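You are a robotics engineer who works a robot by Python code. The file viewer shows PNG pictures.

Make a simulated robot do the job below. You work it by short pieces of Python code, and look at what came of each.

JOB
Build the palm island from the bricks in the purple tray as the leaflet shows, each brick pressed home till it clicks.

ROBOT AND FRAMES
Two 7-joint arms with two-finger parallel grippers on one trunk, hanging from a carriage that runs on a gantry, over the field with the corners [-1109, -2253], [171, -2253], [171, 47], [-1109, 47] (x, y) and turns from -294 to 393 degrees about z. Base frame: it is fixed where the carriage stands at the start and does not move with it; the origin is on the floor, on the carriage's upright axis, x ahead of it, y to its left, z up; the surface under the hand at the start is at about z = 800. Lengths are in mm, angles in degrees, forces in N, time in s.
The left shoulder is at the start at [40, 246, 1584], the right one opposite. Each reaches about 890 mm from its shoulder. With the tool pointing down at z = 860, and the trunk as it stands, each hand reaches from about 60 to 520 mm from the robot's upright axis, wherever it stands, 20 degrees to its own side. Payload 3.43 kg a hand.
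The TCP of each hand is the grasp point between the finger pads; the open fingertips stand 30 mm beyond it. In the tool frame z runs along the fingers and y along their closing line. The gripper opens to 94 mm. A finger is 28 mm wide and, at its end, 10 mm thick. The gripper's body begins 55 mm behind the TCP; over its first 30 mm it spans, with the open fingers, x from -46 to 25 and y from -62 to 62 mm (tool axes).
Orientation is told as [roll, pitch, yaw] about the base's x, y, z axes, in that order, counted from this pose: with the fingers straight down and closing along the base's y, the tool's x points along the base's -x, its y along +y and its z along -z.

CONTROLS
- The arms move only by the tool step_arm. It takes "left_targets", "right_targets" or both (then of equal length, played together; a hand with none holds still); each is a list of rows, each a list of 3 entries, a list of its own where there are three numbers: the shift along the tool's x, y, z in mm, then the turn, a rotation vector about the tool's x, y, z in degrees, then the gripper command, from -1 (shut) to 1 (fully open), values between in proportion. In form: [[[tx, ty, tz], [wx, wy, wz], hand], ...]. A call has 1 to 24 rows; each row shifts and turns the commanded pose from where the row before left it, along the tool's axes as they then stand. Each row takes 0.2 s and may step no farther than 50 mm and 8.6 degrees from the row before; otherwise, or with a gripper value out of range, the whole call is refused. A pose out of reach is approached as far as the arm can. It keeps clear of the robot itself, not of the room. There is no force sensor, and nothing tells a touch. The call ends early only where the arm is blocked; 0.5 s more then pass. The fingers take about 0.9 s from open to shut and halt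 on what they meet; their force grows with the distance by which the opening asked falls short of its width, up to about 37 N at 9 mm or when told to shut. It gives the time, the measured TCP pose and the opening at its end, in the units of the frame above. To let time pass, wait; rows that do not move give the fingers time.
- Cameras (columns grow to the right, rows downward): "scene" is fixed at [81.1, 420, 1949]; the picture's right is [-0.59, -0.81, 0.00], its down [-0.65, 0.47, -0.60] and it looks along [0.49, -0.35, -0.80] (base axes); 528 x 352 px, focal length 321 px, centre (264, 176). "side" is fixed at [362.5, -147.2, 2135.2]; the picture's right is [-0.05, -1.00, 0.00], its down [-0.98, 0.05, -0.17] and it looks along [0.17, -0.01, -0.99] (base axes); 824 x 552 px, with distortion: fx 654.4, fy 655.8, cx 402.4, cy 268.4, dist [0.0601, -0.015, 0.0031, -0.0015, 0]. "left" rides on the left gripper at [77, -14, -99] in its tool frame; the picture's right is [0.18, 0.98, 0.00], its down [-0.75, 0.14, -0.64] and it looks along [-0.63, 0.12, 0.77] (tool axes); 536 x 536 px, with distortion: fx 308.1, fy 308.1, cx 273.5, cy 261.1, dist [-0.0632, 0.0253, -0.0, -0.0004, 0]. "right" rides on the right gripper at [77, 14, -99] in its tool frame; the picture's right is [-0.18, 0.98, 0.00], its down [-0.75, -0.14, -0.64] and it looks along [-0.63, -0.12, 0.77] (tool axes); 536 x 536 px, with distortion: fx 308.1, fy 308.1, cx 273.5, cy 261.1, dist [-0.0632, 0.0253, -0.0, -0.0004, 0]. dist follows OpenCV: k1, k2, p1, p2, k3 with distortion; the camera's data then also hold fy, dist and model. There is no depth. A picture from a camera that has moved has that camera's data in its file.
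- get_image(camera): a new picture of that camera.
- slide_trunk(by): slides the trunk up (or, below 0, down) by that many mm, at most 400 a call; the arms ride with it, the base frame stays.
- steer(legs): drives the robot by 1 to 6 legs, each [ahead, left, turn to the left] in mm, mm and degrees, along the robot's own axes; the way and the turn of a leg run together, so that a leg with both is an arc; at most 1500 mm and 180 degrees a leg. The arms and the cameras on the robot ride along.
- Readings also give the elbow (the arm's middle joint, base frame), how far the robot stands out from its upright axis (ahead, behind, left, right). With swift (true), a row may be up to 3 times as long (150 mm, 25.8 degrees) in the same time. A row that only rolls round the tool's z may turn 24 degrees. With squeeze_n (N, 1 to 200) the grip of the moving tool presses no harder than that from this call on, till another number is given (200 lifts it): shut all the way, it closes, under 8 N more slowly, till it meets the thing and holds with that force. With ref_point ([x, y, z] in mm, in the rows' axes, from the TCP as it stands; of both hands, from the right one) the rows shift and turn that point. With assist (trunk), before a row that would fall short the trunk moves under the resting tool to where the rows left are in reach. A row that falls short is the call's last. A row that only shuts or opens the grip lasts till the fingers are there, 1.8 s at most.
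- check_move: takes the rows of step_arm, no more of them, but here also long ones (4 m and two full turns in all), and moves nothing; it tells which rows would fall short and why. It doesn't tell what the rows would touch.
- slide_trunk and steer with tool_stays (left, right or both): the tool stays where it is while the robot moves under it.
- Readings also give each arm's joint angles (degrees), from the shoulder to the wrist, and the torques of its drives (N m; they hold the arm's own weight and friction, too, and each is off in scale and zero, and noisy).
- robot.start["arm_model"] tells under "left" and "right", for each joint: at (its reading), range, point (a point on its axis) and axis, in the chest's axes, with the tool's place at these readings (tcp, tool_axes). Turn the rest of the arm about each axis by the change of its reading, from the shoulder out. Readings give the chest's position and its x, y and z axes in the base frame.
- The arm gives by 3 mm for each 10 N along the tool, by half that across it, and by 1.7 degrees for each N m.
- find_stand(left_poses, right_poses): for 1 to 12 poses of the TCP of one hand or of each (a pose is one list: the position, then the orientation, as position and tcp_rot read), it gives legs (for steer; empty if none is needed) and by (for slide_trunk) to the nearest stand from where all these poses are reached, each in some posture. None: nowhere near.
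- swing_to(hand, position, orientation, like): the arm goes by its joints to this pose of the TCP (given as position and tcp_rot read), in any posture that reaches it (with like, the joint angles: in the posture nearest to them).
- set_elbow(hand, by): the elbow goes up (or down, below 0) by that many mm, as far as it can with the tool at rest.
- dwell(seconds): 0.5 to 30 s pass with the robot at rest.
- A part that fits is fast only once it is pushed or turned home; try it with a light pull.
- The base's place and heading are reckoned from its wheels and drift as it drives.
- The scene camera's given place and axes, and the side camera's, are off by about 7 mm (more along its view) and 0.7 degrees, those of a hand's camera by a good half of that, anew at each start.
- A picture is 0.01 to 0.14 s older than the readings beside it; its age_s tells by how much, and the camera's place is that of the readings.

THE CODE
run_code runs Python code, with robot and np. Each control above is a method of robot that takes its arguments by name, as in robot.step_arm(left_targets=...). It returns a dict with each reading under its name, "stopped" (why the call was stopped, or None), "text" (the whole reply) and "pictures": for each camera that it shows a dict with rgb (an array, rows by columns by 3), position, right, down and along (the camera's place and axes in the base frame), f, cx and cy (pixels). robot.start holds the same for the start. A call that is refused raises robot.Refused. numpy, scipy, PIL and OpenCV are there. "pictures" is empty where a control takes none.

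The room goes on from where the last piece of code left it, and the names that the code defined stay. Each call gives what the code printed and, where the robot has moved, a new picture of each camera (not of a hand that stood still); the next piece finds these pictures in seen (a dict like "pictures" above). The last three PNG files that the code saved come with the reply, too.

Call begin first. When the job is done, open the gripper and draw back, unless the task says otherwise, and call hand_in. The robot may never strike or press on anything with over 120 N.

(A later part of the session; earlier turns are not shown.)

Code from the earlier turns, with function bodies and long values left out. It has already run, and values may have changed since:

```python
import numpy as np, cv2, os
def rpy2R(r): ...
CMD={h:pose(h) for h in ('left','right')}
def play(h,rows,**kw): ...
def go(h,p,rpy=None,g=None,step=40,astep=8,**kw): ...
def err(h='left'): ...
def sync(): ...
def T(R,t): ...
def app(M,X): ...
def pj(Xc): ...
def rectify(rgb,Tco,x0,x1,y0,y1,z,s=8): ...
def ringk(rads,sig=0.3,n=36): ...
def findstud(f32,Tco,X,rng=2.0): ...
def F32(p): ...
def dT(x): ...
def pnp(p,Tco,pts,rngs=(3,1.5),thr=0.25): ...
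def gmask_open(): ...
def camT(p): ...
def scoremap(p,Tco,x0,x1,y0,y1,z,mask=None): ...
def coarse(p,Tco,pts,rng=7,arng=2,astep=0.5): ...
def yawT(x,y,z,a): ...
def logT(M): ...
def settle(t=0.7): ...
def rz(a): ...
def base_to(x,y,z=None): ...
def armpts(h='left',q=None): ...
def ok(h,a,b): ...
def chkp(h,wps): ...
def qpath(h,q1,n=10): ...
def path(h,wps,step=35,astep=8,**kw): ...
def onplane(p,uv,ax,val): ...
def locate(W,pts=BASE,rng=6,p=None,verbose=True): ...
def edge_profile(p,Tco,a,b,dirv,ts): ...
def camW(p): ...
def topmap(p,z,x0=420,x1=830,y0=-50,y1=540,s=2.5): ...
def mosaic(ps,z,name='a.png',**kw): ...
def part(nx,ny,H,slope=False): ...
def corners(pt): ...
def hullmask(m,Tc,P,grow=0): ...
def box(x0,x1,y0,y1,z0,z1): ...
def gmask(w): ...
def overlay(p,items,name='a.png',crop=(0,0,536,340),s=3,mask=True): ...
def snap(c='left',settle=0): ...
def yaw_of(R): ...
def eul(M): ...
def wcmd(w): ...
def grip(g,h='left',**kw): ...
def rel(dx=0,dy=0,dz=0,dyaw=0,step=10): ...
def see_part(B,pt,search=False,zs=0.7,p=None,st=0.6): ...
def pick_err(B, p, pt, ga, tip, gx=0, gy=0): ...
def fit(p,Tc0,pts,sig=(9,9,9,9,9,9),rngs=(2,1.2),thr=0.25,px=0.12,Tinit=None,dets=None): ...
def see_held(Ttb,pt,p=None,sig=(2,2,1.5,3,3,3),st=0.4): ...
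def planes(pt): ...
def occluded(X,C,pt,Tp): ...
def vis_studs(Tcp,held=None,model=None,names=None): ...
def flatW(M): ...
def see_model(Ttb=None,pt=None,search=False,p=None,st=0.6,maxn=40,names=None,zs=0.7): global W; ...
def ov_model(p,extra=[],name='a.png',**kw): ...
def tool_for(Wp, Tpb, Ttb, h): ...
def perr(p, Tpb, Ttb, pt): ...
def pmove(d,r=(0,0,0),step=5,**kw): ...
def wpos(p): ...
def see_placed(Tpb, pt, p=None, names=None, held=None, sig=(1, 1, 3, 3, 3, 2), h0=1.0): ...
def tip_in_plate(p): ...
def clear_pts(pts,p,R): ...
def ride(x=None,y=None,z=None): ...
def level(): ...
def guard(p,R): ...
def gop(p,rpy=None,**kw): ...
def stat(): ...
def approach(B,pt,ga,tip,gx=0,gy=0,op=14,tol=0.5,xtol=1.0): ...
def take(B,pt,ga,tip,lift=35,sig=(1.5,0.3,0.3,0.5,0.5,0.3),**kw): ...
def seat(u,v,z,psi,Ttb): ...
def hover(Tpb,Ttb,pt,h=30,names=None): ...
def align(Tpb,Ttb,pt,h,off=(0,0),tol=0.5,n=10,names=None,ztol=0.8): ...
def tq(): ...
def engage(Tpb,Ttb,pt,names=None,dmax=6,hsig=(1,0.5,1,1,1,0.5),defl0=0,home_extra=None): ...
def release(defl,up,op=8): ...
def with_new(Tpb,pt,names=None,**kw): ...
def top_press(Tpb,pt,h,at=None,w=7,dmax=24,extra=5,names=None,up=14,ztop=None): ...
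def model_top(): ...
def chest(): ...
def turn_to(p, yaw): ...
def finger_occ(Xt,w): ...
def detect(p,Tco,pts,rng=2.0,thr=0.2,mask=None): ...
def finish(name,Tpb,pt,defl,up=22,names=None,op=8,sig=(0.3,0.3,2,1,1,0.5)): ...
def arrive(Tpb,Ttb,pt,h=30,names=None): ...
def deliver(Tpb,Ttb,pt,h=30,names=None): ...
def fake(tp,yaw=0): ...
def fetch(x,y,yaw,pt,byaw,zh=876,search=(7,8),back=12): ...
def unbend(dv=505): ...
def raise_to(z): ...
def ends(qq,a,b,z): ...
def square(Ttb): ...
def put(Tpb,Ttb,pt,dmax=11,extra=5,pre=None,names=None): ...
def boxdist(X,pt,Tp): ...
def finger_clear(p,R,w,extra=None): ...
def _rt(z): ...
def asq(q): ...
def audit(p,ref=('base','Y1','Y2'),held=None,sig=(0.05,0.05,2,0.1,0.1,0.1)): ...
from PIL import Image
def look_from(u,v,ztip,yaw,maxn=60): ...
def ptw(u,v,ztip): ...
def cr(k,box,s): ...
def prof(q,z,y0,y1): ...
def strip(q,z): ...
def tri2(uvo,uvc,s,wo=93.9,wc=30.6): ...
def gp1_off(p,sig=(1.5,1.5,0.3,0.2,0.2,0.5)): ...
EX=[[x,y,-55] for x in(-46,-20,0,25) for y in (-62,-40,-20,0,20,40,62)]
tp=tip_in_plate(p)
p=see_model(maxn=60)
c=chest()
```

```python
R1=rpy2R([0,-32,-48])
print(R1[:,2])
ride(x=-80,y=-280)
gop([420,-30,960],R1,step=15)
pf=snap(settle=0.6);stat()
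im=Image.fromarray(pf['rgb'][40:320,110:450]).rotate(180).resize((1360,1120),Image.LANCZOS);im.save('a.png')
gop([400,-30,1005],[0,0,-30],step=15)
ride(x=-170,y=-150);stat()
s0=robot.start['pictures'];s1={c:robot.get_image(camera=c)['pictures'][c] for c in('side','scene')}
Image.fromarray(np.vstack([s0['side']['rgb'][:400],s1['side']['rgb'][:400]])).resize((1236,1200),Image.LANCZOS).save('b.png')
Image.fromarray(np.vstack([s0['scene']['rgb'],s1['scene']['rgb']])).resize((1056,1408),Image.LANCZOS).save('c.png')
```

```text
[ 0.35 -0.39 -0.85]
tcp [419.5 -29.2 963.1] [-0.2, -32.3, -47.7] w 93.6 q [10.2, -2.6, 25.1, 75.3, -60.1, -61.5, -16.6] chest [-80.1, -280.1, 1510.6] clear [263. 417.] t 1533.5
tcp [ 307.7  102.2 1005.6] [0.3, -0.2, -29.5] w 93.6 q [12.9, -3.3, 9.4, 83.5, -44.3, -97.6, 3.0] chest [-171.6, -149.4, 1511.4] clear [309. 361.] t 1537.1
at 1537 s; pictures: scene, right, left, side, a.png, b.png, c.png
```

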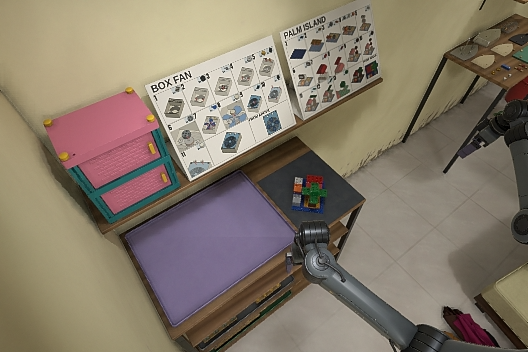

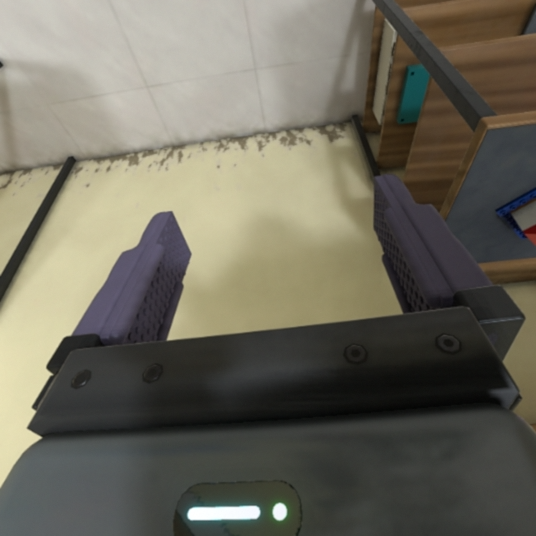

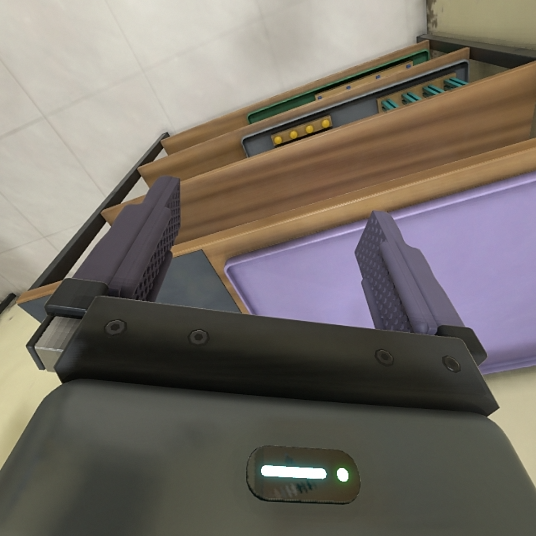

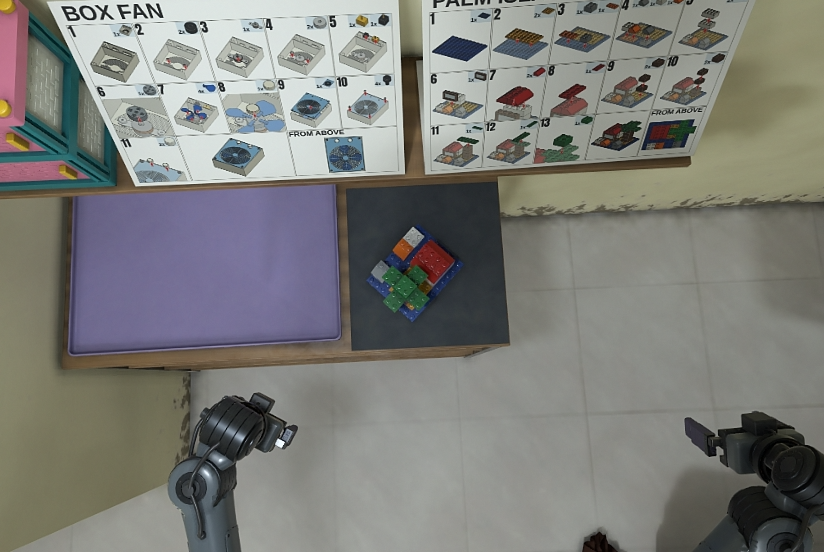

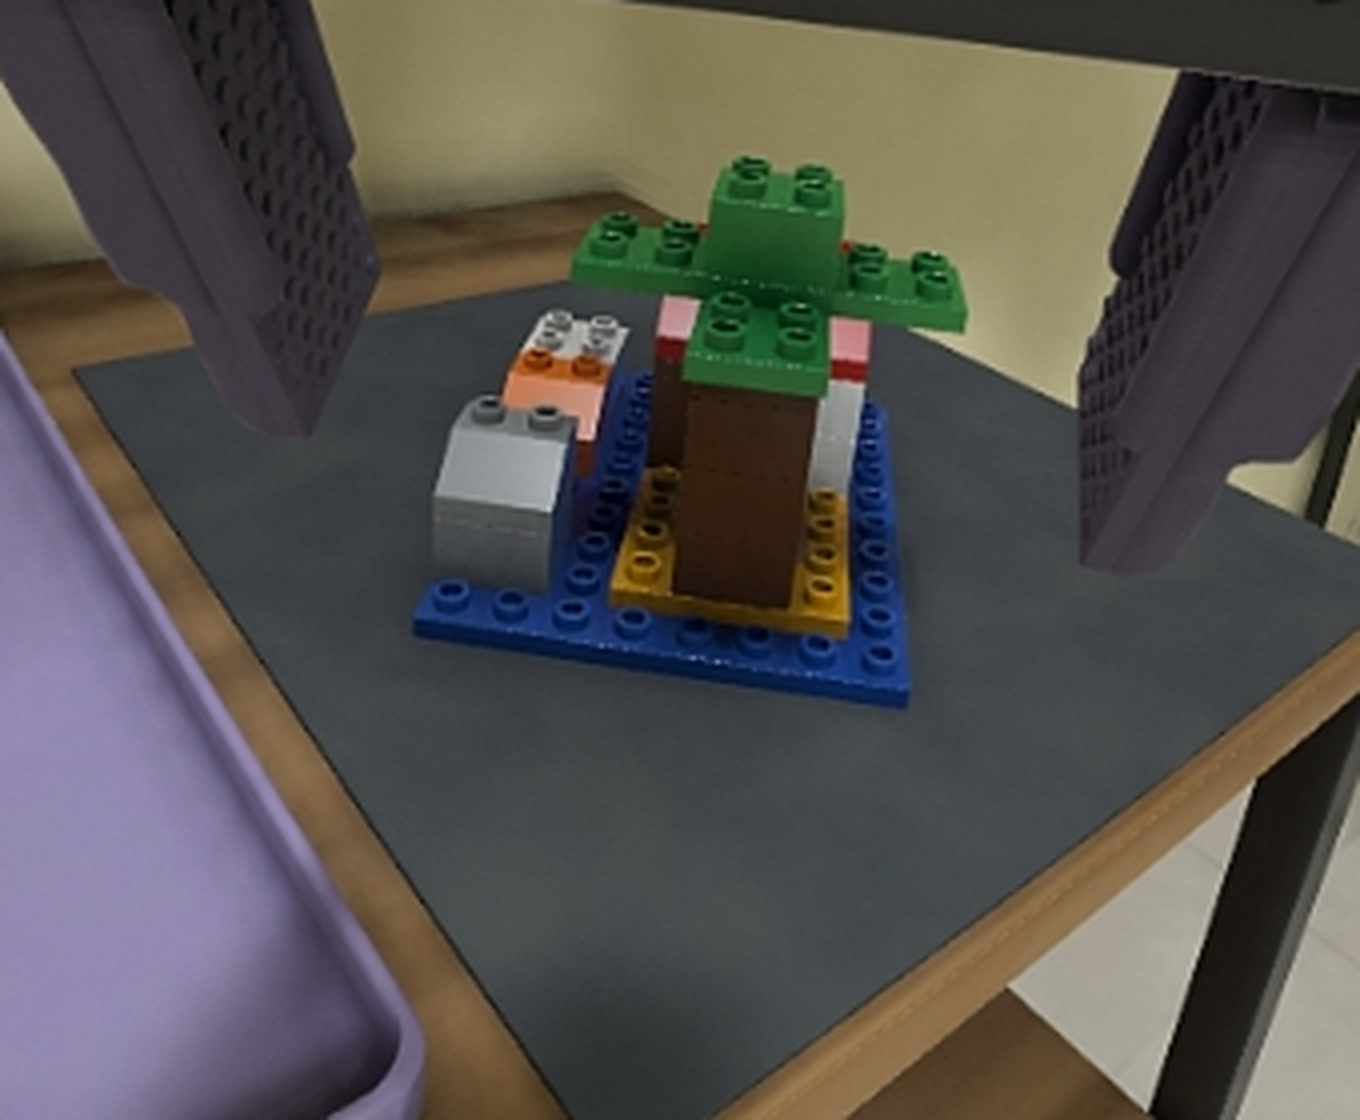

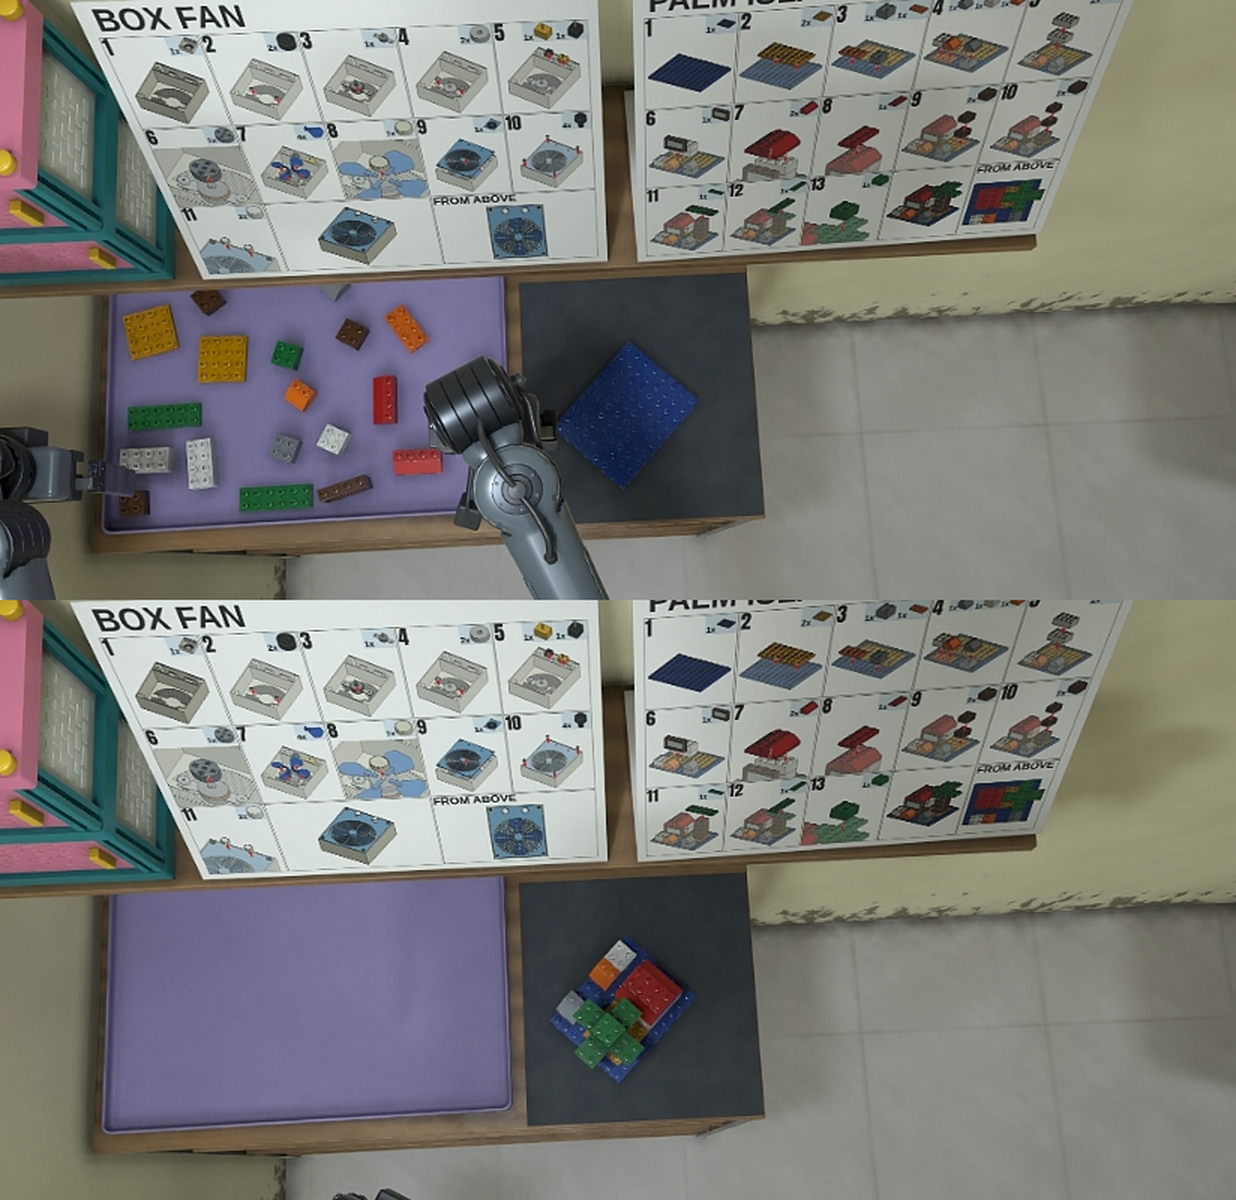

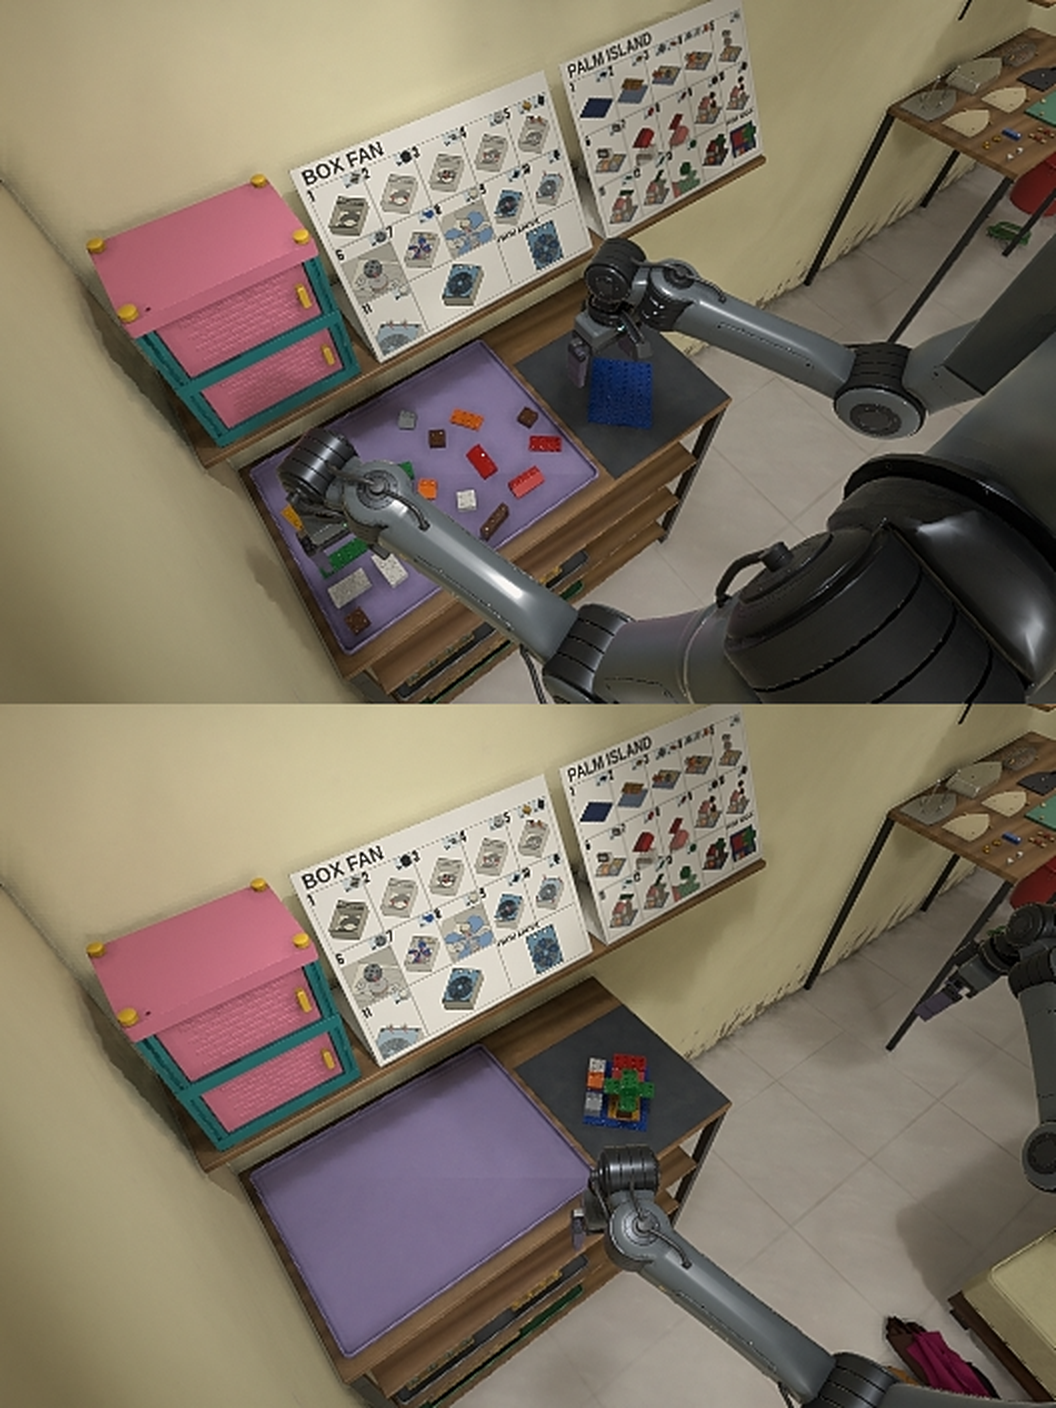

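Request:
hand_in()

```text
Handed in.
```

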